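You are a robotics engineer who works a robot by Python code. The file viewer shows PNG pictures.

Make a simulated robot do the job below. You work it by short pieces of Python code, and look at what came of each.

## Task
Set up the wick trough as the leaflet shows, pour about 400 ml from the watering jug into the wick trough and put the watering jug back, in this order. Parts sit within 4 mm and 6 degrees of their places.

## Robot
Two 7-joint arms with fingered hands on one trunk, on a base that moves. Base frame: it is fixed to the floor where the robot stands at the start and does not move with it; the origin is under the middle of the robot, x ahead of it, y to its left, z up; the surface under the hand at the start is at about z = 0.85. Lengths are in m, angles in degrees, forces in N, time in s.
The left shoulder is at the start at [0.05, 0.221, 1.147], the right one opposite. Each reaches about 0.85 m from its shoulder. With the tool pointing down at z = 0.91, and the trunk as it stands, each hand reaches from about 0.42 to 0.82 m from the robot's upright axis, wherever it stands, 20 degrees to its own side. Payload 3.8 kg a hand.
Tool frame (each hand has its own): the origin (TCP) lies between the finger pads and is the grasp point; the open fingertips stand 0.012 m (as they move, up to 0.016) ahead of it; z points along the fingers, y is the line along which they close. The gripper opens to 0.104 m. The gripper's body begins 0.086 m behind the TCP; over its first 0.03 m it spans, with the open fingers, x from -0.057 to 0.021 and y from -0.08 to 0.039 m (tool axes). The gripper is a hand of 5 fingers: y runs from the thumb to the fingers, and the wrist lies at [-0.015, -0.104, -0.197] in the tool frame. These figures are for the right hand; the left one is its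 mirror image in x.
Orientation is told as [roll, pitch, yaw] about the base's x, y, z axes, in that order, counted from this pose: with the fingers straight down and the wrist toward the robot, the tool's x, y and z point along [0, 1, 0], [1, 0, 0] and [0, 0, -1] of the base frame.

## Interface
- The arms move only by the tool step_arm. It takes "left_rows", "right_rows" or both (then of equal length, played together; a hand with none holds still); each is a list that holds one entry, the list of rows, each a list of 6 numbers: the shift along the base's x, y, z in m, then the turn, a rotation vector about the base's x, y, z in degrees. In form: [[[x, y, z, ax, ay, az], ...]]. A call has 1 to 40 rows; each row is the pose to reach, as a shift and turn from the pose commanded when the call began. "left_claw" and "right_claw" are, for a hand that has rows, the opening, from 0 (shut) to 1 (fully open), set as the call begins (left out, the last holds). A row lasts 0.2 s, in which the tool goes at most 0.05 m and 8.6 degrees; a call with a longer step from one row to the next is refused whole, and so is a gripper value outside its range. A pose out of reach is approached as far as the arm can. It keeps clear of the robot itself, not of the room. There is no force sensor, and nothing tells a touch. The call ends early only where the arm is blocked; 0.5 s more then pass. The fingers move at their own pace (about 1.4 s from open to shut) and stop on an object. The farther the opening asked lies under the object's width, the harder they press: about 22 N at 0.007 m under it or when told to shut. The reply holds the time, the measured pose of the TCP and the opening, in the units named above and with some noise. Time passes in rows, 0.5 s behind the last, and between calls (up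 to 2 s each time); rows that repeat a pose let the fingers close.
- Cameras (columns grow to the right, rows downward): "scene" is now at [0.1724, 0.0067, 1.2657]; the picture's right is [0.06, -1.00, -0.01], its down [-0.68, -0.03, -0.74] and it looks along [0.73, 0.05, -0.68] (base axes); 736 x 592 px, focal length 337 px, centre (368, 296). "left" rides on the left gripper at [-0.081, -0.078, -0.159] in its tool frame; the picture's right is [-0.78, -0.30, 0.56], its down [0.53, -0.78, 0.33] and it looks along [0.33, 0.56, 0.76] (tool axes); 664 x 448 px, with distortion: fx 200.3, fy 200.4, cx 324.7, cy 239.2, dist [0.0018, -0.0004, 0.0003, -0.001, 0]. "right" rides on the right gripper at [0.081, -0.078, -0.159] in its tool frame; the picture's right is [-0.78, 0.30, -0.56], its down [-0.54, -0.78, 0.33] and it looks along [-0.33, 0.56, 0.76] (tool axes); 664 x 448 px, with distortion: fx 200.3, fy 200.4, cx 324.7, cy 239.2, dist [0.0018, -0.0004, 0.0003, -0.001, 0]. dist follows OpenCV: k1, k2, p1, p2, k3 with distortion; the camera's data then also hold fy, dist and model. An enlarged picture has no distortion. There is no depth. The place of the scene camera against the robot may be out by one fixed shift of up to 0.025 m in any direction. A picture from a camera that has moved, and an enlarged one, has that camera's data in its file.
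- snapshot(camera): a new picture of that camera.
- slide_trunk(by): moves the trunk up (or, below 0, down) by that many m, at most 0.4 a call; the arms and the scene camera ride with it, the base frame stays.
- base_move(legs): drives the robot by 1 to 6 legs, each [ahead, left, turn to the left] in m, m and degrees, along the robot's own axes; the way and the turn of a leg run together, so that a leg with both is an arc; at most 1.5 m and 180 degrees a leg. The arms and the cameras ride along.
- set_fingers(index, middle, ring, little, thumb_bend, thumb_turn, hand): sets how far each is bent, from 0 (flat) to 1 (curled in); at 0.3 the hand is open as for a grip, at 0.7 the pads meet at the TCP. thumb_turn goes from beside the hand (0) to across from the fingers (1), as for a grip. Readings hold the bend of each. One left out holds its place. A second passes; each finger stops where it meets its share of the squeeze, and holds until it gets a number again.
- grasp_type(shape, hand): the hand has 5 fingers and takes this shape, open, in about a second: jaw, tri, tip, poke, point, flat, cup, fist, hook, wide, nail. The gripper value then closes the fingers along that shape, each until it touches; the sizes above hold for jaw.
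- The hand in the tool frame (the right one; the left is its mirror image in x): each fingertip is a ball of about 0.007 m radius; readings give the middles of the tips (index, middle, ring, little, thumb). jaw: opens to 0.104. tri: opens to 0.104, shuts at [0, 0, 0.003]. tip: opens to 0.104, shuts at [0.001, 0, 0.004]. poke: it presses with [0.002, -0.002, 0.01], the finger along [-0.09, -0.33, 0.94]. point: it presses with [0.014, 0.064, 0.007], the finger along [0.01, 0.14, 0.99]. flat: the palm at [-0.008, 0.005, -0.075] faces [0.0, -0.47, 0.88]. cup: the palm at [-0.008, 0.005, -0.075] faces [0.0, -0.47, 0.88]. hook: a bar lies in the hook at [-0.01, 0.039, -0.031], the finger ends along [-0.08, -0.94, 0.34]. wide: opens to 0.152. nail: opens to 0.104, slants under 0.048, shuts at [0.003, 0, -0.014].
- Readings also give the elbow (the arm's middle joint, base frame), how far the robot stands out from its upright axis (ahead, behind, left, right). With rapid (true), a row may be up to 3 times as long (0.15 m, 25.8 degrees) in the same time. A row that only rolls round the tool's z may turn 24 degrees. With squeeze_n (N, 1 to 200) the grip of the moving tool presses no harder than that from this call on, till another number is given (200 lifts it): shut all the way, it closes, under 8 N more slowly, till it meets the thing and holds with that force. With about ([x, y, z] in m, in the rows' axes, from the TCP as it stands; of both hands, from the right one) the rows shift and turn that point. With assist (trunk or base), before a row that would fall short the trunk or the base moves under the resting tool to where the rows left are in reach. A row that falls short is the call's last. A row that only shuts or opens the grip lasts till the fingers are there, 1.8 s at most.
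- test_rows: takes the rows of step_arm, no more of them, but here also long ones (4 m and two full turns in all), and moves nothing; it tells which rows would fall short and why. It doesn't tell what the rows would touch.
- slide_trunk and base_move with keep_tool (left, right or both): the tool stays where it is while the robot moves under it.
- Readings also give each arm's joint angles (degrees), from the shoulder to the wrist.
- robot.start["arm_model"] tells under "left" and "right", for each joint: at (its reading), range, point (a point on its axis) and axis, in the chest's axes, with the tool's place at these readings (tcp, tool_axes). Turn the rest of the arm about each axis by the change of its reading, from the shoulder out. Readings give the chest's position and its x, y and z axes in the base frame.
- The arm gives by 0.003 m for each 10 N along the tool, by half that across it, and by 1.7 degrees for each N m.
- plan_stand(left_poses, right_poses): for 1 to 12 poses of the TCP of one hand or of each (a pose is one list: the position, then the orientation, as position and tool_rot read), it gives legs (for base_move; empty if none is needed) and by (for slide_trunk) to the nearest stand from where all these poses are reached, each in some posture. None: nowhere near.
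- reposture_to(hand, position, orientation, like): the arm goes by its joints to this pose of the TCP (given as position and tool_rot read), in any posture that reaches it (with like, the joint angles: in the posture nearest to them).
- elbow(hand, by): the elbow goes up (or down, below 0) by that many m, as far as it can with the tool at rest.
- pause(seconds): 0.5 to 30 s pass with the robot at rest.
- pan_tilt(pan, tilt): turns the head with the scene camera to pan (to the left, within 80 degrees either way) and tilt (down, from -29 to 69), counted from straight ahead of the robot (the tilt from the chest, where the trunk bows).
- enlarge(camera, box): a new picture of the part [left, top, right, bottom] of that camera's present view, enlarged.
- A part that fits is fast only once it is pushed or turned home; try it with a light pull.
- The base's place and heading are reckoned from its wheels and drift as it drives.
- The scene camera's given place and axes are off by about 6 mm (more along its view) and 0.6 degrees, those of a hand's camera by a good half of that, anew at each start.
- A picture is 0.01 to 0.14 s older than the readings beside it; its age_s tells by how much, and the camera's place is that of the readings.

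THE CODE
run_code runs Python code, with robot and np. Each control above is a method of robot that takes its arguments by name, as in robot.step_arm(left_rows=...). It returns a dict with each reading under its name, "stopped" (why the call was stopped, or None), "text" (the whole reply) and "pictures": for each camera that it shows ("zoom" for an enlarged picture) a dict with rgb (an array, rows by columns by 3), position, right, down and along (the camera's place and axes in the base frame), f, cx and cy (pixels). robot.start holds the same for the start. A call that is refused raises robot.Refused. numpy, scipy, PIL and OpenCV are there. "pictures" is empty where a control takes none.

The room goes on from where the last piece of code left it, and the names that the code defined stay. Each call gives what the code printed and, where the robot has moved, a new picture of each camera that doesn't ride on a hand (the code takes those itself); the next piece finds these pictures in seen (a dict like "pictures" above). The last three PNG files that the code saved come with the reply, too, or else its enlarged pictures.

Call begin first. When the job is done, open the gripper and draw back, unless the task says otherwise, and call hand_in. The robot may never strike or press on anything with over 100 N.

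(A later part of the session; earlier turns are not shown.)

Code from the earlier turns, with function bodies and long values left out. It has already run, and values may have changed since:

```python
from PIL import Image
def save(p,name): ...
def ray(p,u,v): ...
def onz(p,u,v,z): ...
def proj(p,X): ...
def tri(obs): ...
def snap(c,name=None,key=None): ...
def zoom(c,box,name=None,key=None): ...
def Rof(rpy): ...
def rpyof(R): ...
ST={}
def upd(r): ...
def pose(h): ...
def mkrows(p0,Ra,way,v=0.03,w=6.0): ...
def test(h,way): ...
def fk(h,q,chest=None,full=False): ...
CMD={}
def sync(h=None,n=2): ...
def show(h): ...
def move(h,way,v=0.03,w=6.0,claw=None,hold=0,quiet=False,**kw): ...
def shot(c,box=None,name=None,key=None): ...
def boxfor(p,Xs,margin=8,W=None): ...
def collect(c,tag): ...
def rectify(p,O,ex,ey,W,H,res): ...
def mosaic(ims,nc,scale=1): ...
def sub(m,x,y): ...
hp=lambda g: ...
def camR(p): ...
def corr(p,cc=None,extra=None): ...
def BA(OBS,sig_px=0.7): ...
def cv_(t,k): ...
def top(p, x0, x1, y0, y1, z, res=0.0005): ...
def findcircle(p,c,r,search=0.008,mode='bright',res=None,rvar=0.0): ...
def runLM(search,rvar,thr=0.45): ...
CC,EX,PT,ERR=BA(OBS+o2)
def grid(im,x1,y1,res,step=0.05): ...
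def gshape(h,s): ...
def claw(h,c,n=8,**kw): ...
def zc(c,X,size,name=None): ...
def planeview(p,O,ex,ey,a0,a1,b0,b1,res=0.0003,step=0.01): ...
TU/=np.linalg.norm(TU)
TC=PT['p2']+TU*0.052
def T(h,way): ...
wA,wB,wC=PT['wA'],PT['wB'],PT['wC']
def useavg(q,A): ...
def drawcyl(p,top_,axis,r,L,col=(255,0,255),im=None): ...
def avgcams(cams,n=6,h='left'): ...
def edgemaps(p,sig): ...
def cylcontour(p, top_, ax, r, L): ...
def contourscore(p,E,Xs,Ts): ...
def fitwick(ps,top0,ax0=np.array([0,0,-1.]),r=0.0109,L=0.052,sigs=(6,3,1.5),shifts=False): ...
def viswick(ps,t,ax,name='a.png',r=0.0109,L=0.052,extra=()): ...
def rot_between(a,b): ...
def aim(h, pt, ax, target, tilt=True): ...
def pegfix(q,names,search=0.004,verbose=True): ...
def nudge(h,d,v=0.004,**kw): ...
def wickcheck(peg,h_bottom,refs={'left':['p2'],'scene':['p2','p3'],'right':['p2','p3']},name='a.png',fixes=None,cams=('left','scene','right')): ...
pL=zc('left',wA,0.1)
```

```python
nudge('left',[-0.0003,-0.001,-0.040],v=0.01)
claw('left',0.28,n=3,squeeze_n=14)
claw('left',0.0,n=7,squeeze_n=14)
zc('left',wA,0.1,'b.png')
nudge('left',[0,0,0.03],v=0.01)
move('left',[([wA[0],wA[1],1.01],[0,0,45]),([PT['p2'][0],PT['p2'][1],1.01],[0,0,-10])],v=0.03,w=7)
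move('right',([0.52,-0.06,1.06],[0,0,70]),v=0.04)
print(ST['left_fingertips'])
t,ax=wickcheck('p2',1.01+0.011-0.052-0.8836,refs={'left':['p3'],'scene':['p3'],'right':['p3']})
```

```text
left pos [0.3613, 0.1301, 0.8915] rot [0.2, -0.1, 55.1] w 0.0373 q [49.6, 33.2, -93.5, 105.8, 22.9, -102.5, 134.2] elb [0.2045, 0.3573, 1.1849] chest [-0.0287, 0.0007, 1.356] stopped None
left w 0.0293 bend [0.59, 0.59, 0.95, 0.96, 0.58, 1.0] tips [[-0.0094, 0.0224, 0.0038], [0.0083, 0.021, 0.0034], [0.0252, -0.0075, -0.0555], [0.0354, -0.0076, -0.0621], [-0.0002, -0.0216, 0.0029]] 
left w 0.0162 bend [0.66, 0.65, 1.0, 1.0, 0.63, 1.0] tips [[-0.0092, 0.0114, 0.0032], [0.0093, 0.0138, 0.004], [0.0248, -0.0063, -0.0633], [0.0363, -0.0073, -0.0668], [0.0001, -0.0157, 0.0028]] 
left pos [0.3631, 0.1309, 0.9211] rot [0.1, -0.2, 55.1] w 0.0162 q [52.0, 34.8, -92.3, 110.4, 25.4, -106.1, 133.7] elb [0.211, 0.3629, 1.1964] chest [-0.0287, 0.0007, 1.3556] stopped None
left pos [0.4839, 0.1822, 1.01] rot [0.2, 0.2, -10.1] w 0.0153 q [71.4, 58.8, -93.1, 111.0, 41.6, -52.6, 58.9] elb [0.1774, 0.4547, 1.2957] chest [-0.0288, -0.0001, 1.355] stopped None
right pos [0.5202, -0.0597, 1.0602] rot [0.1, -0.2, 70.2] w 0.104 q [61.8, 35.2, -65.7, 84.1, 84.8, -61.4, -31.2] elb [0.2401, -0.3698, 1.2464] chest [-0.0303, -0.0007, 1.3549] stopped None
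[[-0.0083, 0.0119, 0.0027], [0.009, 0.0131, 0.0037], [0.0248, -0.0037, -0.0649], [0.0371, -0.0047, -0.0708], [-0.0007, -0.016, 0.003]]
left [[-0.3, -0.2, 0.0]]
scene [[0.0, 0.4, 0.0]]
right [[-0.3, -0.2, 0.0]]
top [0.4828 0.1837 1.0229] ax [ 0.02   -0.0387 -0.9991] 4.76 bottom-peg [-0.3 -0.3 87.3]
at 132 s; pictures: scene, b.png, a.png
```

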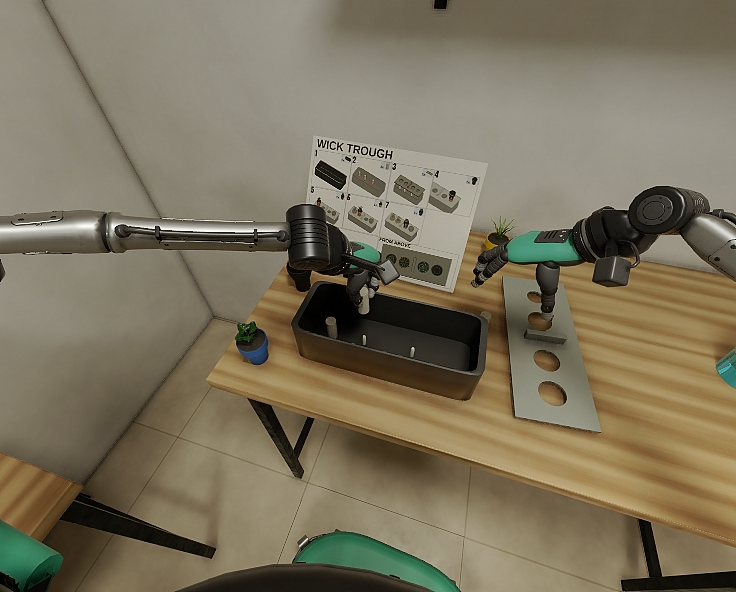

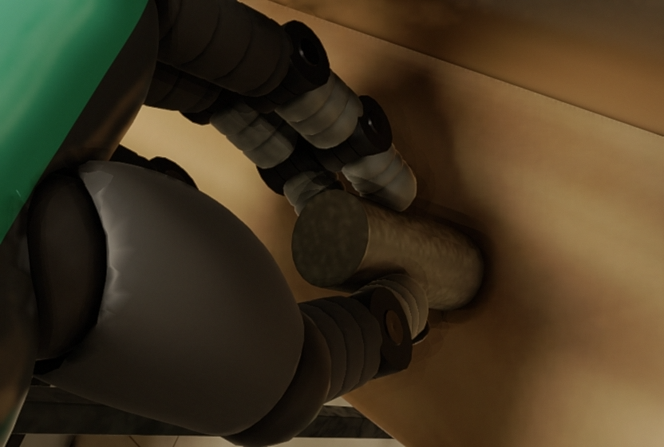

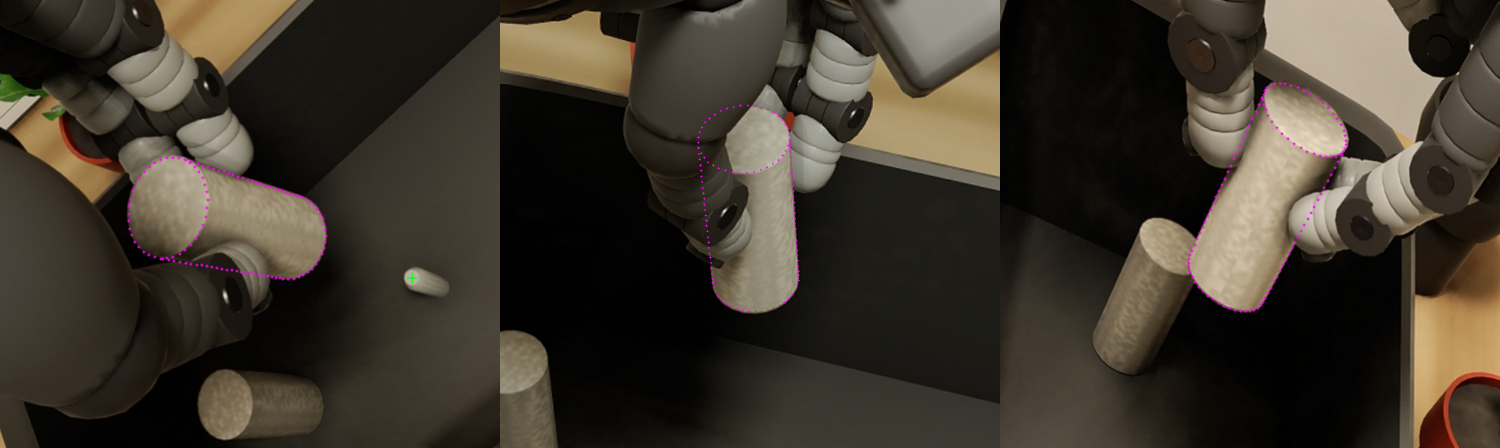

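```python
tgt=aim('left',t+ax*0.052,ax,PT['p2']+[0,0,0.003])
move('left',[(tgt[0]+[0,0,0.06],tgt[1]),(tgt[0]+[0,0,0.01],tgt[1])],v=0.015,quiet=True)
move('left',tgt,v=0.005,hold=1)
RF={'left':['p3'],'scene':['p3'],'right':['p3']}
t,ax=wickcheck('p2',0.003,refs=RF);print(ST['left_fingertips'])
```

```text
left pos [0.4857, 0.1801, 0.9275] rot [1.8, 1.3, -9.9] w 0.015 q [64.5, 51.9, -96.8, 101.0, 32.0, -47.2, 64.2] elb [0.1925, 0.4344, 1.2618] chest [-0.0282, 0.0002, 1.3547] stopped None
left [[0.9, -0.6, 0.0]]
scene [[0.1, -0.1, 0.0]]
right [[-0.0, -0.6, 0.0]]
top [0.4838 0.1807 0.9395] ax [ 0.0081  0.0175 -0.9998] 4.23 bottom-peg [ 0.1 -0.4  3.9]
[[-0.0092, 0.0117, 0.0041], [0.0075, 0.0128, 0.0031], [0.0248, -0.0037, -0.0649], [0.0371, -0.0047, -0.0708], [0.0006, -0.0167, 0.0026]]
at 135 s; pictures: scene, a.png
```

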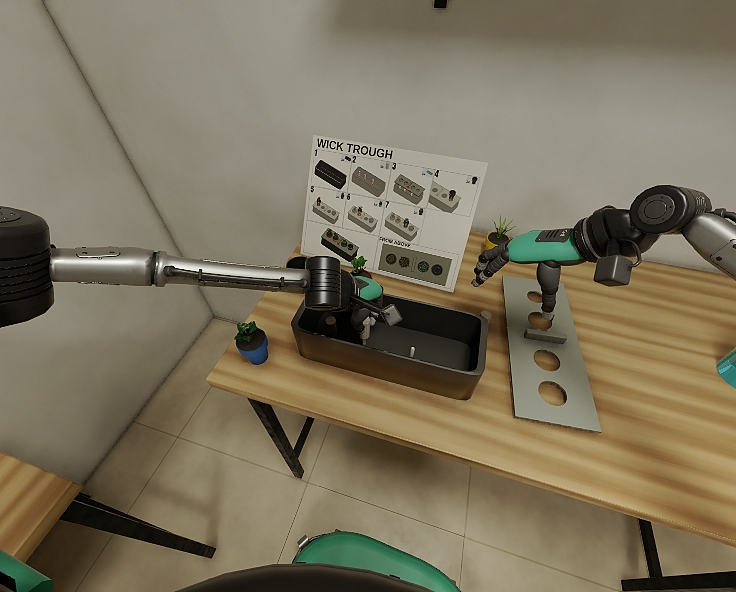

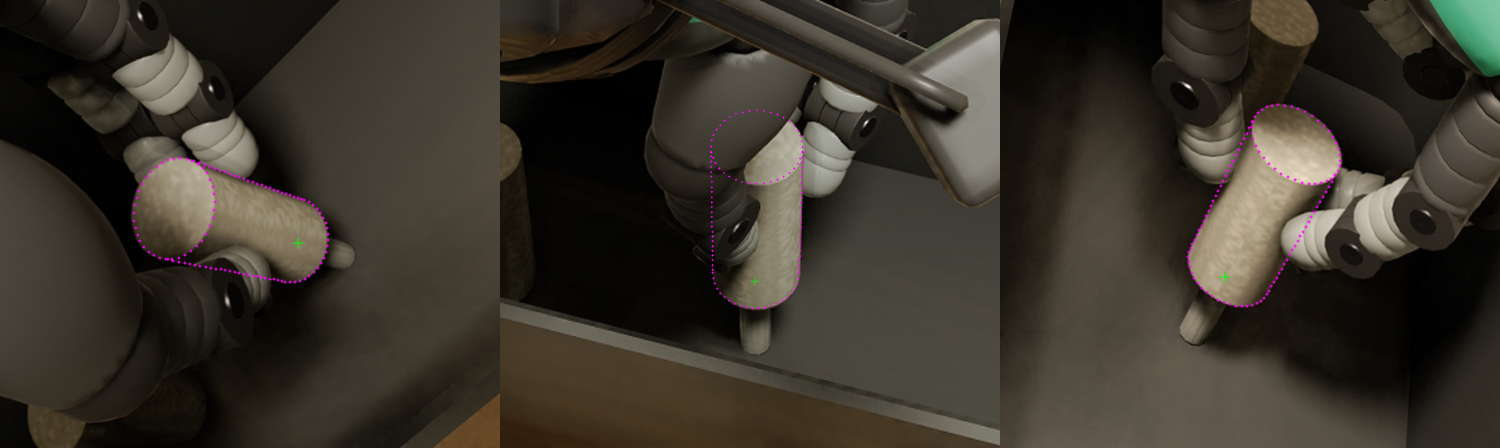

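```python
tgt=aim('left',t+ax*0.052,ax,PT['p2']+[0,0,0.003])
move('left',[tgt,(tgt[0]+[0,0,-0.009],tgt[1])],v=0.003)
t,ax=wickcheck('p2',-0.006,refs=RF)
b=t+ax*0.052-PT['p2']
if b[2]<-0.0045 and np.linalg.norm(b[:2])<0.0015:
    nudge('left',[0,0,-0.0268-b[2]-0.003],v=0.003,hold=2)
    t,ax=wickcheck('p2',-0.0265,refs=RF);print(CMD['left'][0])
```

```text
left pos [0.486, 0.182, 0.9175] rot [1.1, 1.7, -10.0] w 0.0149 q [63.7, 51.4, -96.8, 99.2, 32.6, -45.4, 63.7] elb [0.1951, 0.4315, 1.2609] chest [-0.0282, 0.0002, 1.3547] stopped None
left [[0.2, -1.3, 0.0]]
scene [[0.1, -0.2, 0.0]]
right [[-0.1, -0.6, 0.0]]
top [0.4842 0.1821 0.9302] ax [ 0.0005  0.0052 -1.    ] 4.1 bottom-peg [ 0.1  0.4 -5.4]
left pos [0.4864, 0.1809, 0.8946] rot [1.1, 1.6, -9.8] w 0.0163 q [61.1, 49.6, -96.7, 95.9, 30.2, -43.4, 64.9] elb [0.1945, 0.4206, 1.249] chest [-0.0302, 0.0004, 1.3543] stopped None
left [[0.5, -0.4, 0.0]]
scene [[0.1, -0.1, 0.0]]
right [[-0.1, -0.6, 0.0]]
top [0.4843 0.1821 0.9092] ax [ 0.0025  0.0061 -1.    ] 3.55 bottom-peg [  0.3   0.4 -26.5]
[0.4855 0.1818 0.8915]
at 138 s; pictures: scene, a.png
```

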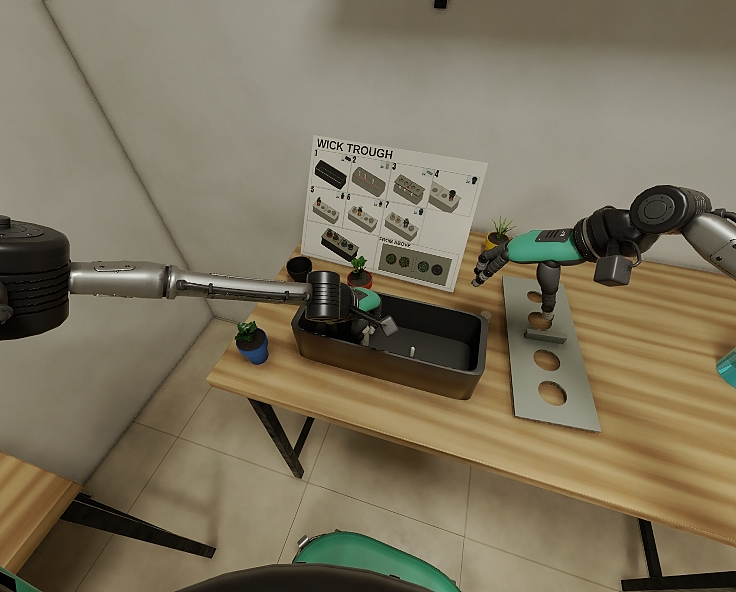

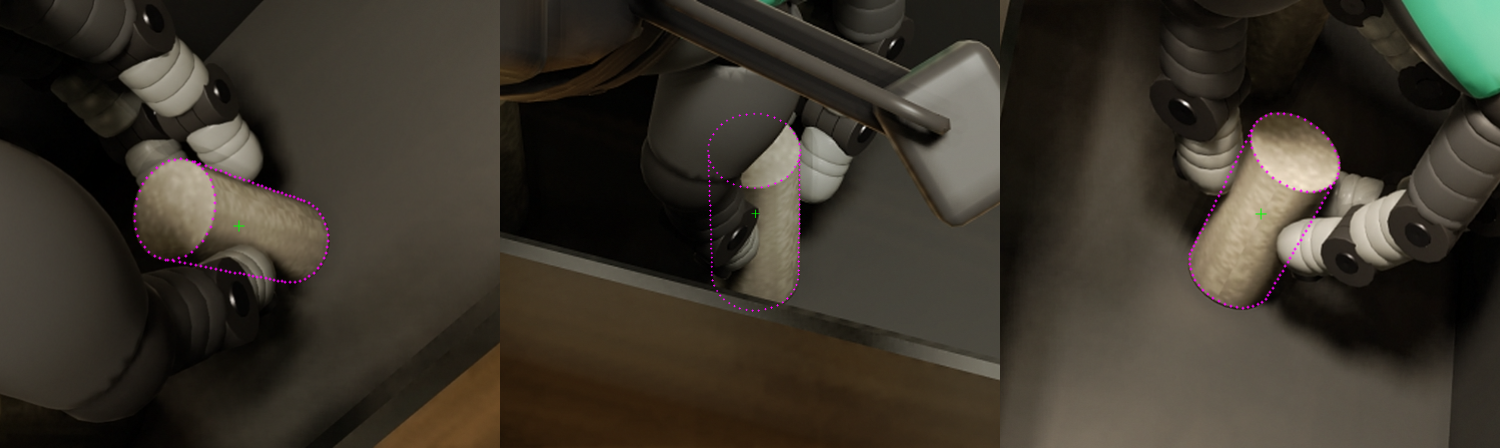

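```python
nudge('left',[0,0,0.002],v=0.002,quiet=True)
claw('left',0.32,n=5)
nudge('left',[0,0,0.03],v=0.008,quiet=True)
nudge('left',[0,0,0.11],v=0.025,quiet=True)
t,ax=wickcheck('p2',-0.0265,refs=RF,name='b.png')
move('left',([0.53,0.34,1.07],[0,0,-70]),v=0.04,w=8)
gshape('right','tri'); claw('right',0.38,n=5)
move('right',([wC[0],wC[1],1.0],[0,0,65]),v=0.03)
move('right',([wC[0],wC[1],0.93],[0,0,65]),v=0.015)
upd(robot.pan_tilt(pan=5,tilt=48))
pR=zc('right',wC,0.2,'a.png'); pS=zc('scene',wC+[0,0,0.03],0.2,'c.png')
pR=zc('right',wC,0.1)
print(findcircle(pR,wC,0.011,0.005)[:3],wC,ST['right_position'])
```

```text
left w 0.033 bend [0.57, 0.58, 0.95, 0.96, 0.57, 1.0] tips [[-0.0089, 0.0246, 0.0044], [0.0082, 0.023, 0.0038], [0.0257, -0.0067, -0.056], [0.0359, -0.0077, -0.0614], [0.0001, -0.0238, 0.0031]] 
left [[-1.4, 0.1, 0.0]]
scene [[0.1, -0.2, 0.0]]
right [[-0.2, -0.6, 0.0]]
top [0.4844 0.1821 0.9092] ax [ 0.0023  0.0048 -1.    ] 4.87 bottom-peg [  0.3   0.4 -26.4]
left pos [0.5309, 0.3387, 1.0709] rot [0.0, -0.3, -70.2] w 0.033 q [75.0, 58.6, -81.4, 66.2, 120.1, -68.0, -72.1] elb [0.1805, 0.4553, 1.3132] chest [-0.0276, 0.0, 1.3551] stopped None
right w 0.0376 bend [0.55, 0.55, 0.95, 0.96, 0.56, 1.0] tips [[0.0087, 0.0262, 0.0038], [-0.0093, 0.0259, 0.0042], [-0.0247, -0.0071, -0.0555], [-0.037, -0.0079, -0.0628], [0.0004, -0.0264, 0.0028]] 
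right pos [0.6093, -0.0483, 0.9996] rot [0.0, -0.1, 64.9] w 0.0376 q [64.3, 15.0, -64.1, 45.6, 86.1, -57.6, -47.7] elb [0.2738, -0.2741, 1.2427] chest [-0.0285, -0.0004, 1.3563] stopped None
right pos [0.609, -0.0485, 0.9303] rot [-0.1, -0.1, 64.9] w 0.0376 q [61.3, 6.2, -61.0, 27.7, 88.0, -53.0, -61.4] elb [0.2757, -0.225, 1.2248] chest [-0.0282, -0.0001, 1.3563] stopped None
(array([ 0.6116, -0.0493,  0.9032]), 0.011, 0.8580231070518494) [ 0.6109 -0.0488  0.9032] [0.6092, -0.0487, 0.9304]
at 153 s; pictures: scene, b.png, a.png, c.png
```

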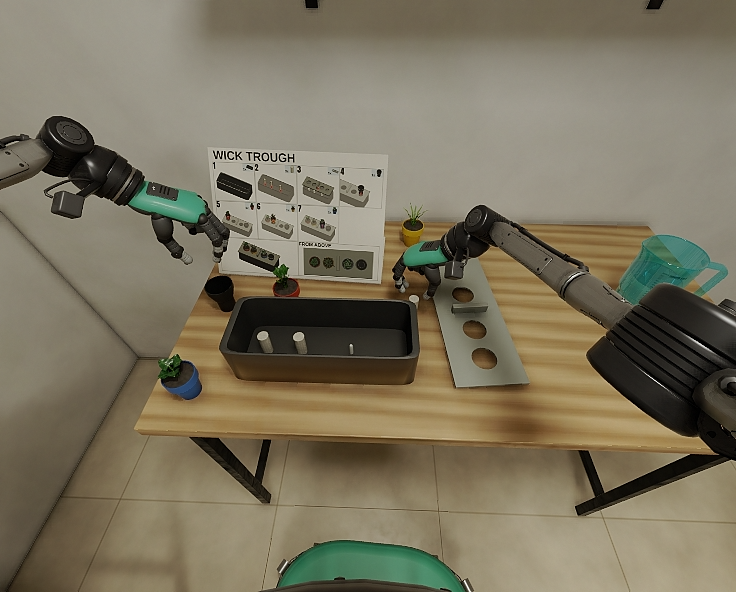

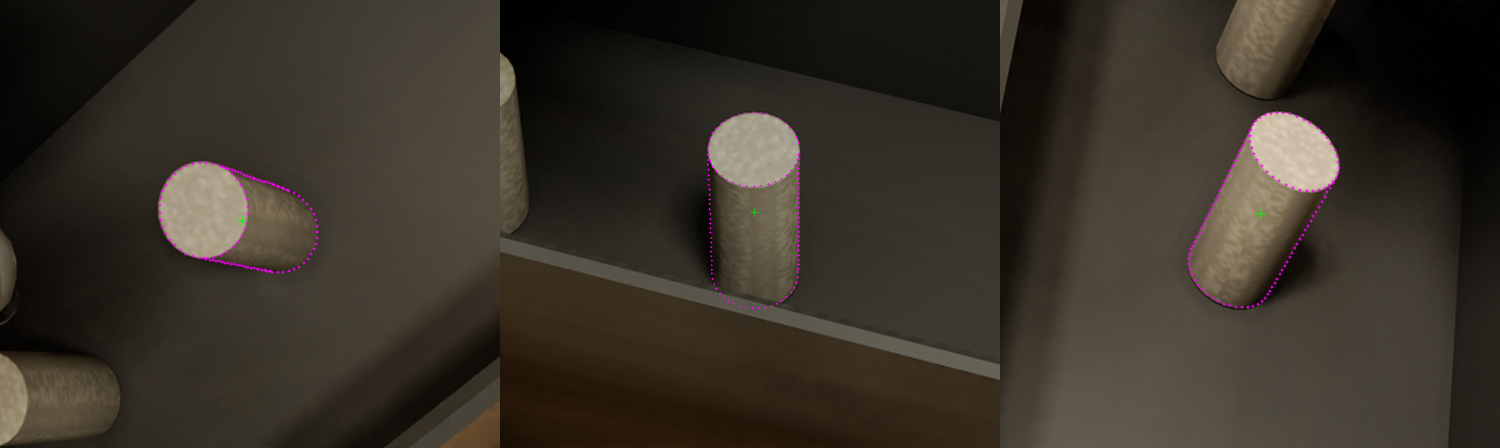

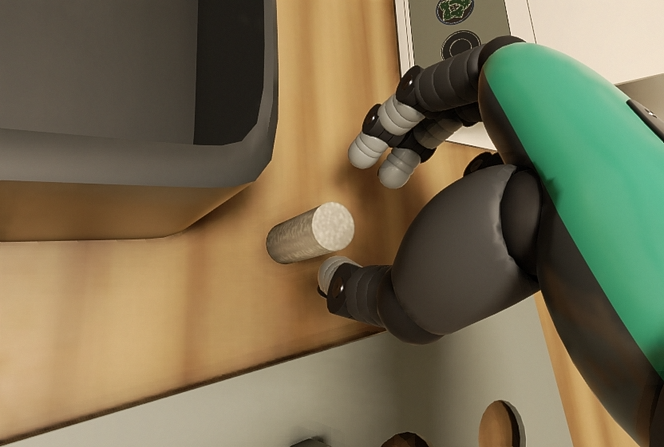

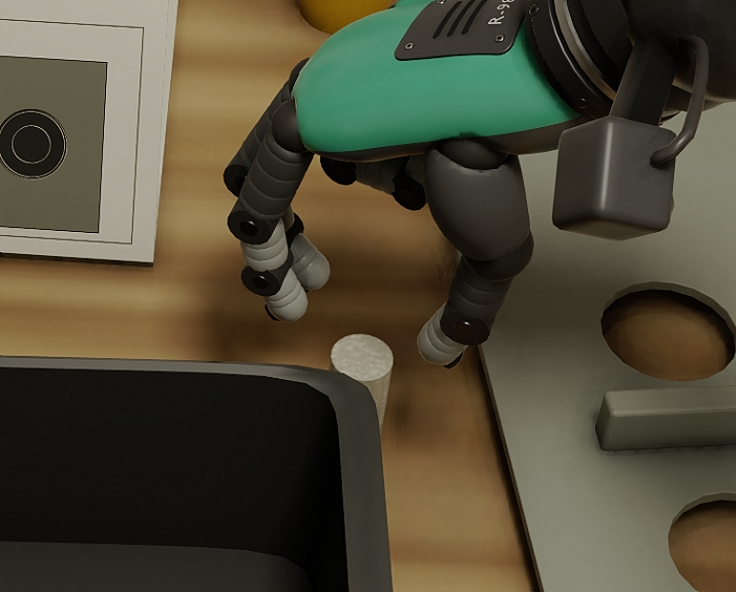

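```python
PT['W1']=np.array([0.4807,0.2547,0.9089]);PT['W2']=np.array([0.4844,0.1821,0.9091])
nudge('right',[0,0,0.02],v=0.02,quiet=True)
r=upd(robot.slide_trunk(by=-0.08,keep_tool='both')); print(r['stopped']); sync(n=1); show('right'); show('left'); print(ST['chest axes'])
move('right',([wC[0]+0.001,wC[1]-0.0005,0.925],[0,0,65]),v=0.012,hold=1)
pR=zc('right',wC,0.1,'a.png')
X=findcircle(pR,wC,0.011,0.005)[0];print(X,wC,X-np.array(ST['right_position']))
print(T('right',[([wC[0],wC[1],0.891],[0,0,65]),([wC[0],wC[1],1.01],[0,0,55]),([0.49,0.078,1.01],[0,0,20]),([0.49,0.078,0.89],[0,0,20])])[:200])
```

```text
None
right pos [0.6118, -0.0494, 0.9511] rot [-0.1, -0.1, 64.9] w 0.0376 q [67.7, 19.4, -65.6, 54.3, 86.1, -59.2, -41.5] elb [0.284, -0.2941, 1.1682] chest [-0.0197, -0.0009, 1.2744] stopped None
left pos [0.5318, 0.34, 1.0708] rot [0.0, -0.2, -69.9] w 0.033 q [85.8, 62.4, -81.9, 71.8, 119.6, -74.2, -65.0] elb [0.1834, 0.4683, 1.2618] chest [-0.0197, -0.0009, 1.2744] stopped None
[[0.9994, 0.0, -0.0338], [0.0, 1.0, -0.0001], [0.0338, 0.0001, 0.9994]]
right pos [0.6113, -0.0495, 0.9227] rot [0.0, -0.1, 64.9] w 0.0376 q [65.7, 17.8, -65.3, 51.0, 86.0, -57.2, -44.5] elb [0.2816, -0.2844, 1.1575] chest [-0.0196, -0.0008, 1.2744] stopped None
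[ 0.6115 -0.0479  0.9032] [ 0.6109 -0.0488  0.9032] [ 0.0002  0.0016 -0.0195]
every row is in reach
right fingertips at the last pose, as now bent (base frame): [[0.511, 0.096, 0.888], [0.517, 0.079, 0.888], [0.492, 0.052, 0.947], [0.495, 0.041, 0.954], [0.465, 0.069, 0.889]]
at 157 s; pictures: scene, a.png
```

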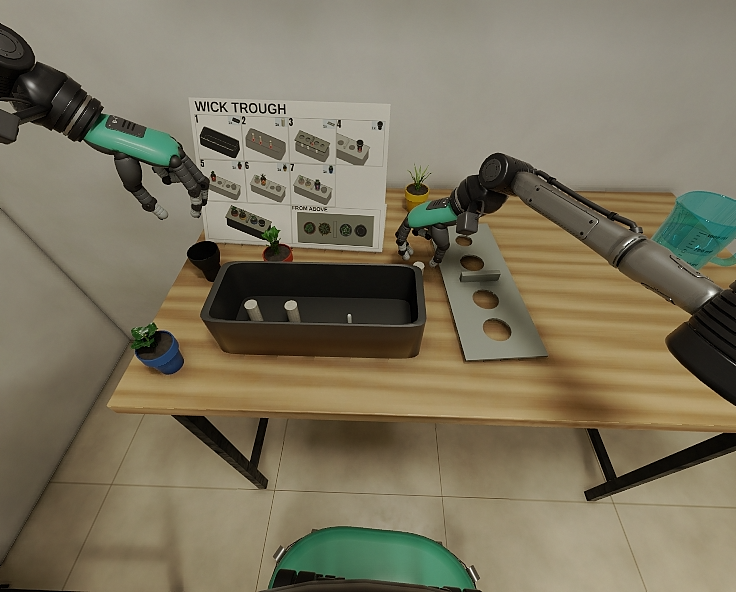

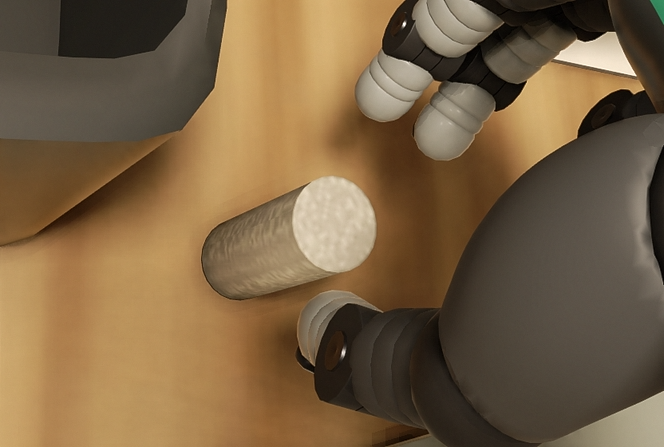

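```python
def wickcheck(peg,h_bottom,refs,name='a.png',cams=('left','scene','right')):
    X=PT[peg]+[0,0,h_bottom+0.02]; ps=[]
    for c in cams:
        q=zc(c,X,0.11)
        if refs.get(c):
            ds=[]
            for n in refs[c]:
                z=zc(c,PT[n],0.06); Y,rr,sc,vis=findcircle(z,PT[n],0.0026 if n[0]=='p' else 0.0109,0.004,'bright')
                if sc>0.45: ds.append(PT[n]-Y)
            if ds: q['position']=q['position']+np.mean(ds,0)
            print(c,np.round(np.array(ds)*1000,1).tolist())
        ps.append(q)
    t,ax,sc=fitwick(ps,PT[peg]+[0,0,h_bottom+0.052]); print('top',t,'ax',ax,round(sc,2),'bottom-peg',np.round((t+ax*0.052-PT[peg])*1000,1)); viswick(ps,t,ax,name,extra=[PT[peg]])
    return t,ax
nudge('right',[0.0002,0.0012,-0.0325],v=0.01)
claw('right',0.28,n=3,squeeze_n=14)
claw('right',0.0,n=7,squeeze_n=14)
zc('right',wC,0.1,'b.png')
nudge('right',[0,0,0.03],v=0.01,quiet=True)
move('right',[([wC[0],wC[1],1.02],[0,0,65]),([PT['p3'][0],PT['p3'][1],1.02],[0,0,20])],v=0.03,w=7)
upd(robot.pause(seconds=0.5))
print(ST['right_fingertips'])
t,ax=wickcheck('p3',1.02+0.011-0.052-0.8836,refs={'left':['p3'],'scene':['p3'],'right':['p3']})
```

```text
right pos [0.6121, -0.0491, 0.8903] rot [-0.1, -0.1, 65.0] w 0.0376 q [63.6, 14.9, -64.7, 45.2, 86.2, -55.0, -49.1] elb [0.2804, -0.2706, 1.1477] chest [-0.0195, -0.0007, 1.2744] stopped None
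right w 0.0293 bend [0.59, 0.59, 0.95, 0.96, 0.58, 1.0] tips [[0.0098, 0.0198, 0.004], [-0.01, 0.0213, 0.0041], [-0.025, -0.007, -0.0561], [-0.0359, -0.0081, -0.0624], [0.0002, -0.0225, 0.0033]] 
right w 0.0147 bend [0.65, 0.66, 1.0, 1.0, 0.63, 1.0] tips [[0.0087, 0.0124, 0.0049], [-0.0091, 0.0121, 0.0043], [-0.025, -0.0066, -0.0636], [-0.0356, -0.0068, -0.0692], [-0.0001, -0.0167, 0.0023]] 
right pos [0.4901, 0.0783, 1.0185] rot [-0.1, 0.1, 20.4] w 0.0151 q [70.5, 17.3, -76.2, 97.3, 39.9, -78.0, 56.3] elb [0.2926, -0.2814, 1.174] chest [-0.0197, 0.0005, 1.2752] stopped None
[[0.0077, 0.0122, 0.0041], [-0.0087, 0.0131, 0.0036], [-0.0248, -0.0049, -0.0651], [-0.0374, -0.0047, -0.0694], [-0.0025, -0.0159, 0.0021]]
left [[-1.1, -2.8, 0.0]]
scene [[0.2, 0.3, 0.0]]
right [[-0.9, 1.3, 0.0]]
top [0.4899 0.0778 1.0316] ax [-0.037  -0.007  -0.9993] 4.09 bottom-peg [-1.6 -0.7 96. ]
at 166 s; pictures: scene, b.png, a.png
```

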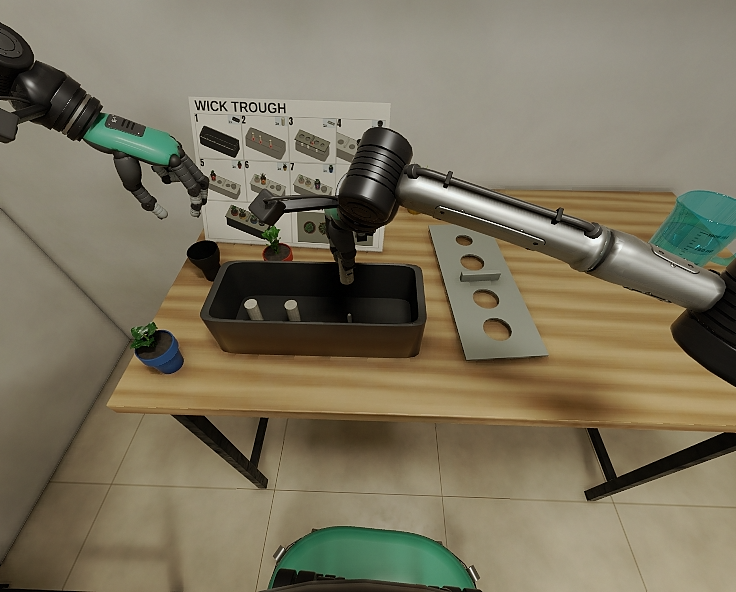

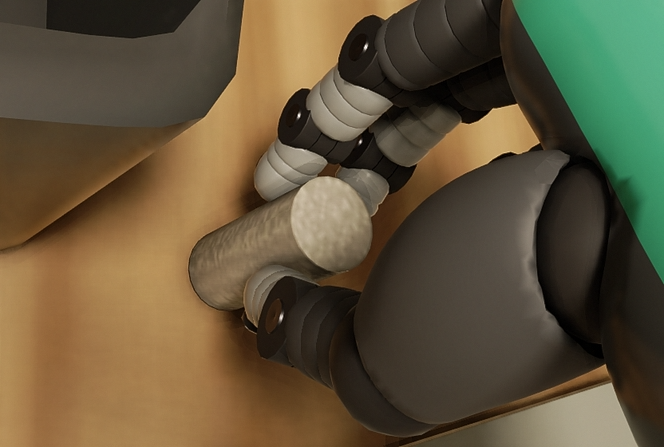

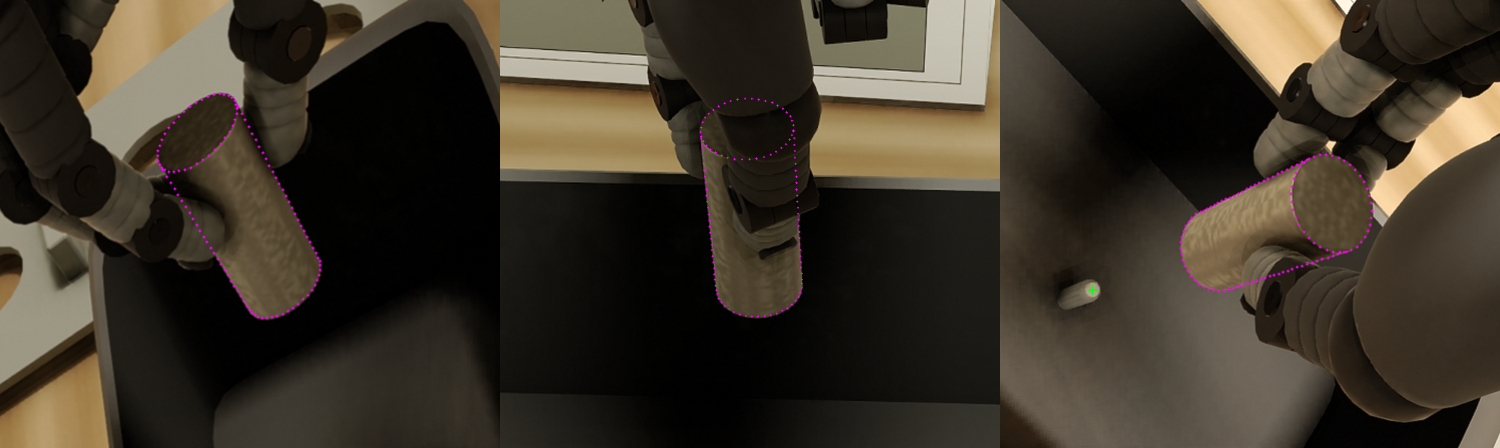

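```python
tgt=aim('right',t+ax*0.052,ax,PT['p3']+[0,0,0.003])
move('right',[(tgt[0]+[0,0,0.06],tgt[1]),(tgt[0]+[0,0,0.01],tgt[1])],v=0.015,quiet=True)
move('right',tgt,v=0.005,hold=1)
RF={'left':['W2'],'scene':['W2'],'right':['W2']}
t,ax=wickcheck('p3',0.003,refs=RF);print(ST['right_fingertips'])
```

```text
right pos [0.4897, 0.0796, 0.9252] rot [-0.2, -2.1, 20.6] w 0.0151 q [62.4, 17.4, -82.3, 92.9, 28.6, -67.7, 60.0] elb [0.2732, -0.279, 1.1334] chest [-0.0199, 0.0008, 1.2755] stopped None
left [[-1.1, -2.7, 0.0]]
scene [[0.6, 0.5, 0.0]]
right [[0.9, 0.3, 0.0]]
top [0.4894 0.0794 0.9387] ax [ 0.0036 -0.0053 -1.    ] 2.9 bottom-peg [0.  1.  3.1]
[[0.0077, 0.0122, 0.0041], [-0.0087, 0.0131, 0.0036], [-0.0248, -0.0049, -0.0651], [-0.0374, -0.0047, -0.0694], [-0.0025, -0.0159, 0.0021]]
at 168 s; pictures: scene, a.png
```

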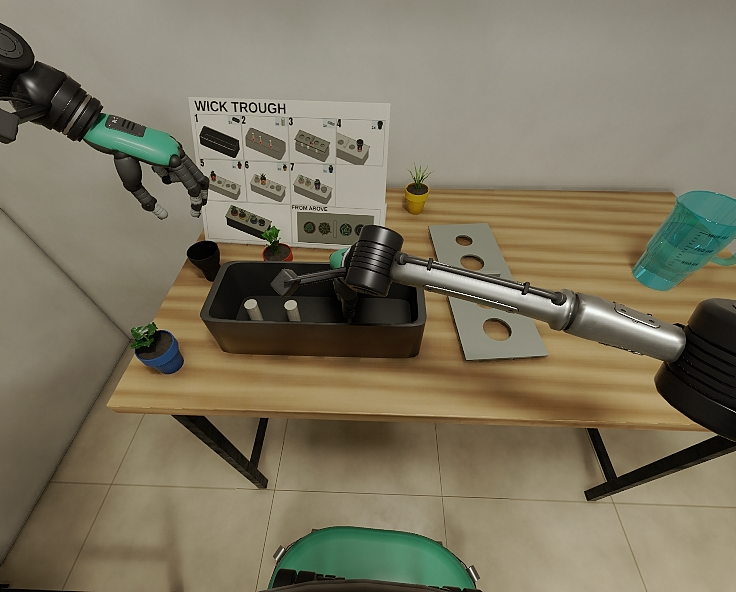

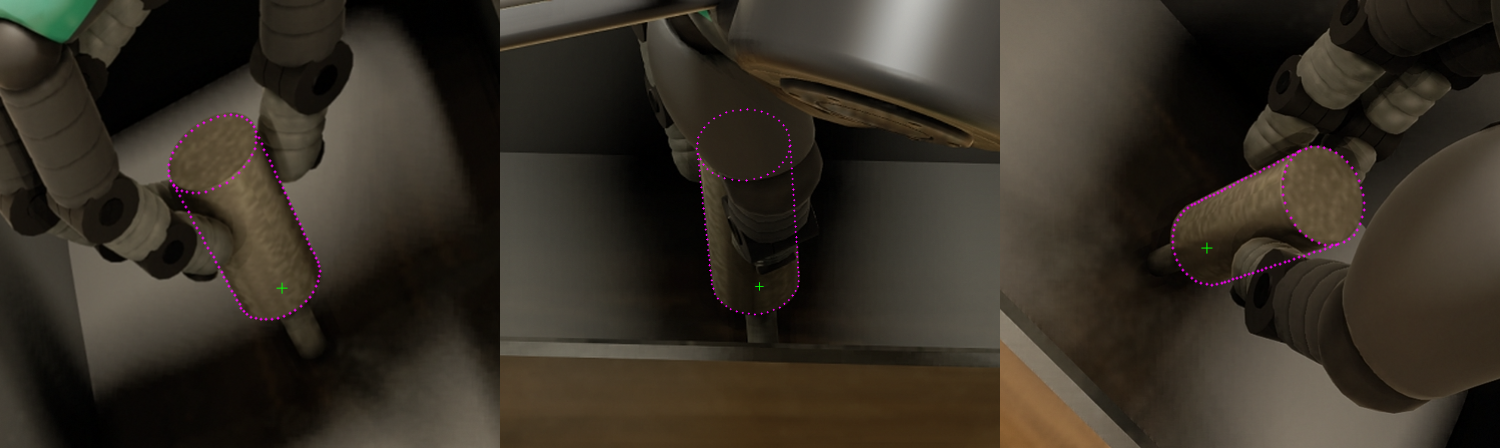

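```python
tgt=aim('right',t+ax*0.052,ax,PT['p3']+[0,0,0.003])
move('right',[tgt,tgt,(tgt[0]+[0,0,-0.009],tgt[1])],v=0.003)
t,ax=wickcheck('p3',-0.006,refs=RF)
b=t+ax*0.052-PT['p3']
if b[2]<-0.0045 and np.linalg.norm(b[:2])<0.0015:
    nudge('right',[0,0,-0.0268-b[2]-0.003],v=0.003,hold=2)
    t,ax=wickcheck('p3',-0.0265,refs=RF);print(CMD['right'][0])
```

```text
right pos [0.4891, 0.0776, 0.9155] rot [0.0, -2.3, 20.4] w 0.0151 q [61.4, 17.8, -82.5, 92.5, 27.7, -66.3, 60.2] elb [0.2687, -0.2854, 1.1304] chest [-0.02, 0.0009, 1.2756] stopped None
left [[-1.1, -2.7, 0.0]]
scene [[0.7, 0.4, 0.0]]
right [[-0.2, 0.2, 0.0]]
top [0.4892 0.077  0.929 ] ax [ 0.0042  0.0154 -0.9999] 3.12 bottom-peg [-0.2 -0.3 -6.6]
right pos [0.4886, 0.0778, 0.8954] rot [0.2, -2.3, 20.4] w 0.0152 q [60.5, 17.2, -84.3, 90.2, 26.2, -63.7, 61.4] elb [0.2667, -0.2797, 1.1278] chest [-0.0202, 0.0008, 1.2752] stopped None
left [[-1.2, -2.9, 0.0]]
scene []
right [[-1.0, 0.6, 0.0]]
top [0.489  0.0785 0.9089] ax [ 0.0109 -0.003  -0.9999] 2.36 bottom-peg [ -0.    0.2 -26.7]
[0.4897 0.0775 0.8946]
at 172 s; pictures: scene, a.png
```

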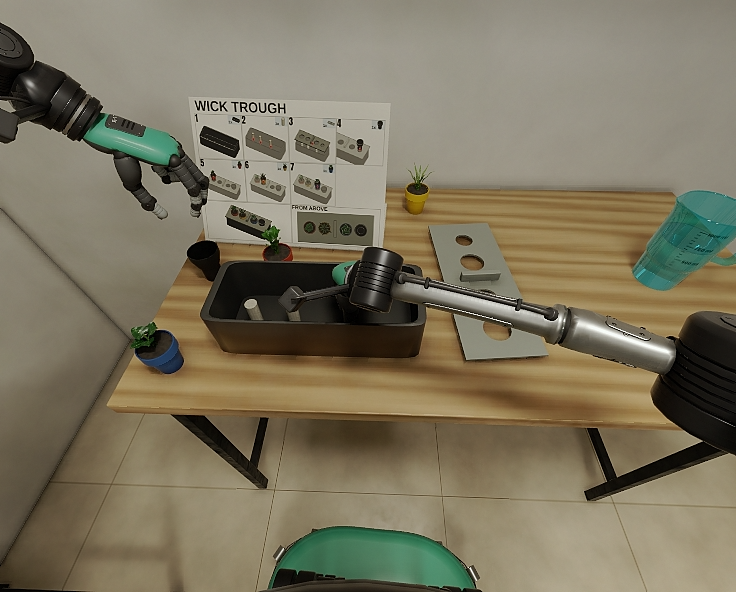

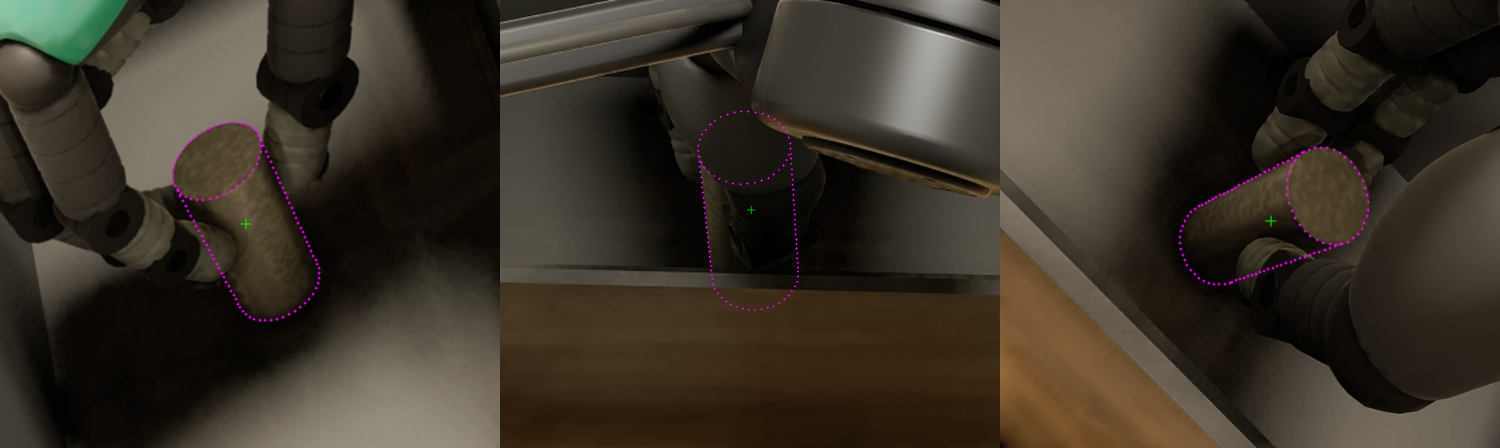

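```python
nudge('right',[0,0,0.002],v=0.002,quiet=True)
claw('right',0.32,n=5)
nudge('right',[0,0,0.03],v=0.008,quiet=True)
nudge('right',[0,0,0.11],v=0.025,quiet=True)
move('right',([0.55,-0.2,1.03],[0,0,8]),v=0.04)
upd(robot.pause(seconds=0.5))
for pg in ['p1','p2','p3']: t,ax=wickcheck(pg,-0.0265,refs={'left':['W1'],'scene':['W1']},cams=('left','scene'))
PT['W3']=t
LU=PT['h4']-PT['h1'];LU[2]=0;LU/=np.linalg.norm(LU);LV=np.array([-LU[1],LU[0],0]);LC=(PT['h1']+PT['h2']+PT['h3']+PT['h4'])/4
print(LU,LC,np.degrees(np.arctan2(LU[1],LU[0])),[(PT[k]-LC)@LU for k in ['h1','h2','h3','h4']],[(PT[k]-TC)@TU for k in ['p1','p2','p3']])
ims=[planeview(q,LC,LU,-LV,-0.21,0.21,-0.09,0.09,res=0.0004,step=0.02) for q in [cv_('R6','lid'),cv_('R0','lid')]]
Image.fromarray(mosaic(ims,1)).save('b.png')
qR=zc('right',LC+[0,0,0.01],0.13);qS=zc('scene',LC+[0,0,0.01],0.13);qL=zc('left',LC+[0,0,0.01],0.13)
ims=[planeview(q,np.r_[LC[:2],0.885],LU,-LV,-0.04,0.04,-0.06,0.06,res=0.0002) for q in [qR,qS,qL,cv_('R6','lid')]]
Image.fromarray(mosaic(ims,4)).save('c.png')
```

```text
right w 0.0342 bend [0.57, 0.57, 0.95, 0.96, 0.56, 1.0] tips [[0.0099, 0.0235, 0.0046], [-0.0086, 0.0239, 0.0041], [-0.0249, -0.007, -0.0551], [-0.0366, -0.0078, -0.0619], [0.0, -0.0242, 0.0031]] 
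right pos [0.5495, -0.1996, 1.0306] rot [0.0, -0.3, 8.4] w 0.0342 q [67.3, 55.0, -67.4, 104.0, 53.4, -65.9, 41.3] elb [0.1985, -0.446, 1.2038] chest [-0.0209, -0.0005, 1.2737] stopped None
left [[-0.8, -1.9, 0.0]]
scene [[0.7, 0.7, 0.0]]
top [0.4808 0.2548 0.909 ] ax [ 0.0025  0.0083 -1.    ] 4.7 bottom-peg [  0.6   0.4 -26.7]
left [[-0.8, -2.0, 0.0]]
scene [[0.7, 0.8, 0.0]]
top [0.4847 0.1826 0.909 ] ax [ 0.0019  0.0068 -1.    ] 4.65 bottom-peg [  0.6   1.  -26.7]
left [[-0.8, -1.9, 0.0]]
scene [[0.7, 0.8, 0.0]]
top [0.4894 0.0793 0.9087] ax [-0.003  0.005 -1.   ] 4.72 bottom-peg [ -0.3   1.4 -26.9]
[0.989  0.1482 0.    ] [ 0.6174 -0.1768  0.865 ] 8.522193515759952 [np.float64(-0.12479324503429595), np.float64(-0.05192715043959907), np.float64(0.05200246151900845), np.float64(0.12471793395488658)] [np.float64(-0.12493739384376559), np.float64(-0.052), np.float64(0.05195780099563157)]
at 180 s; pictures: scene, a.png, b.png, c.png
```

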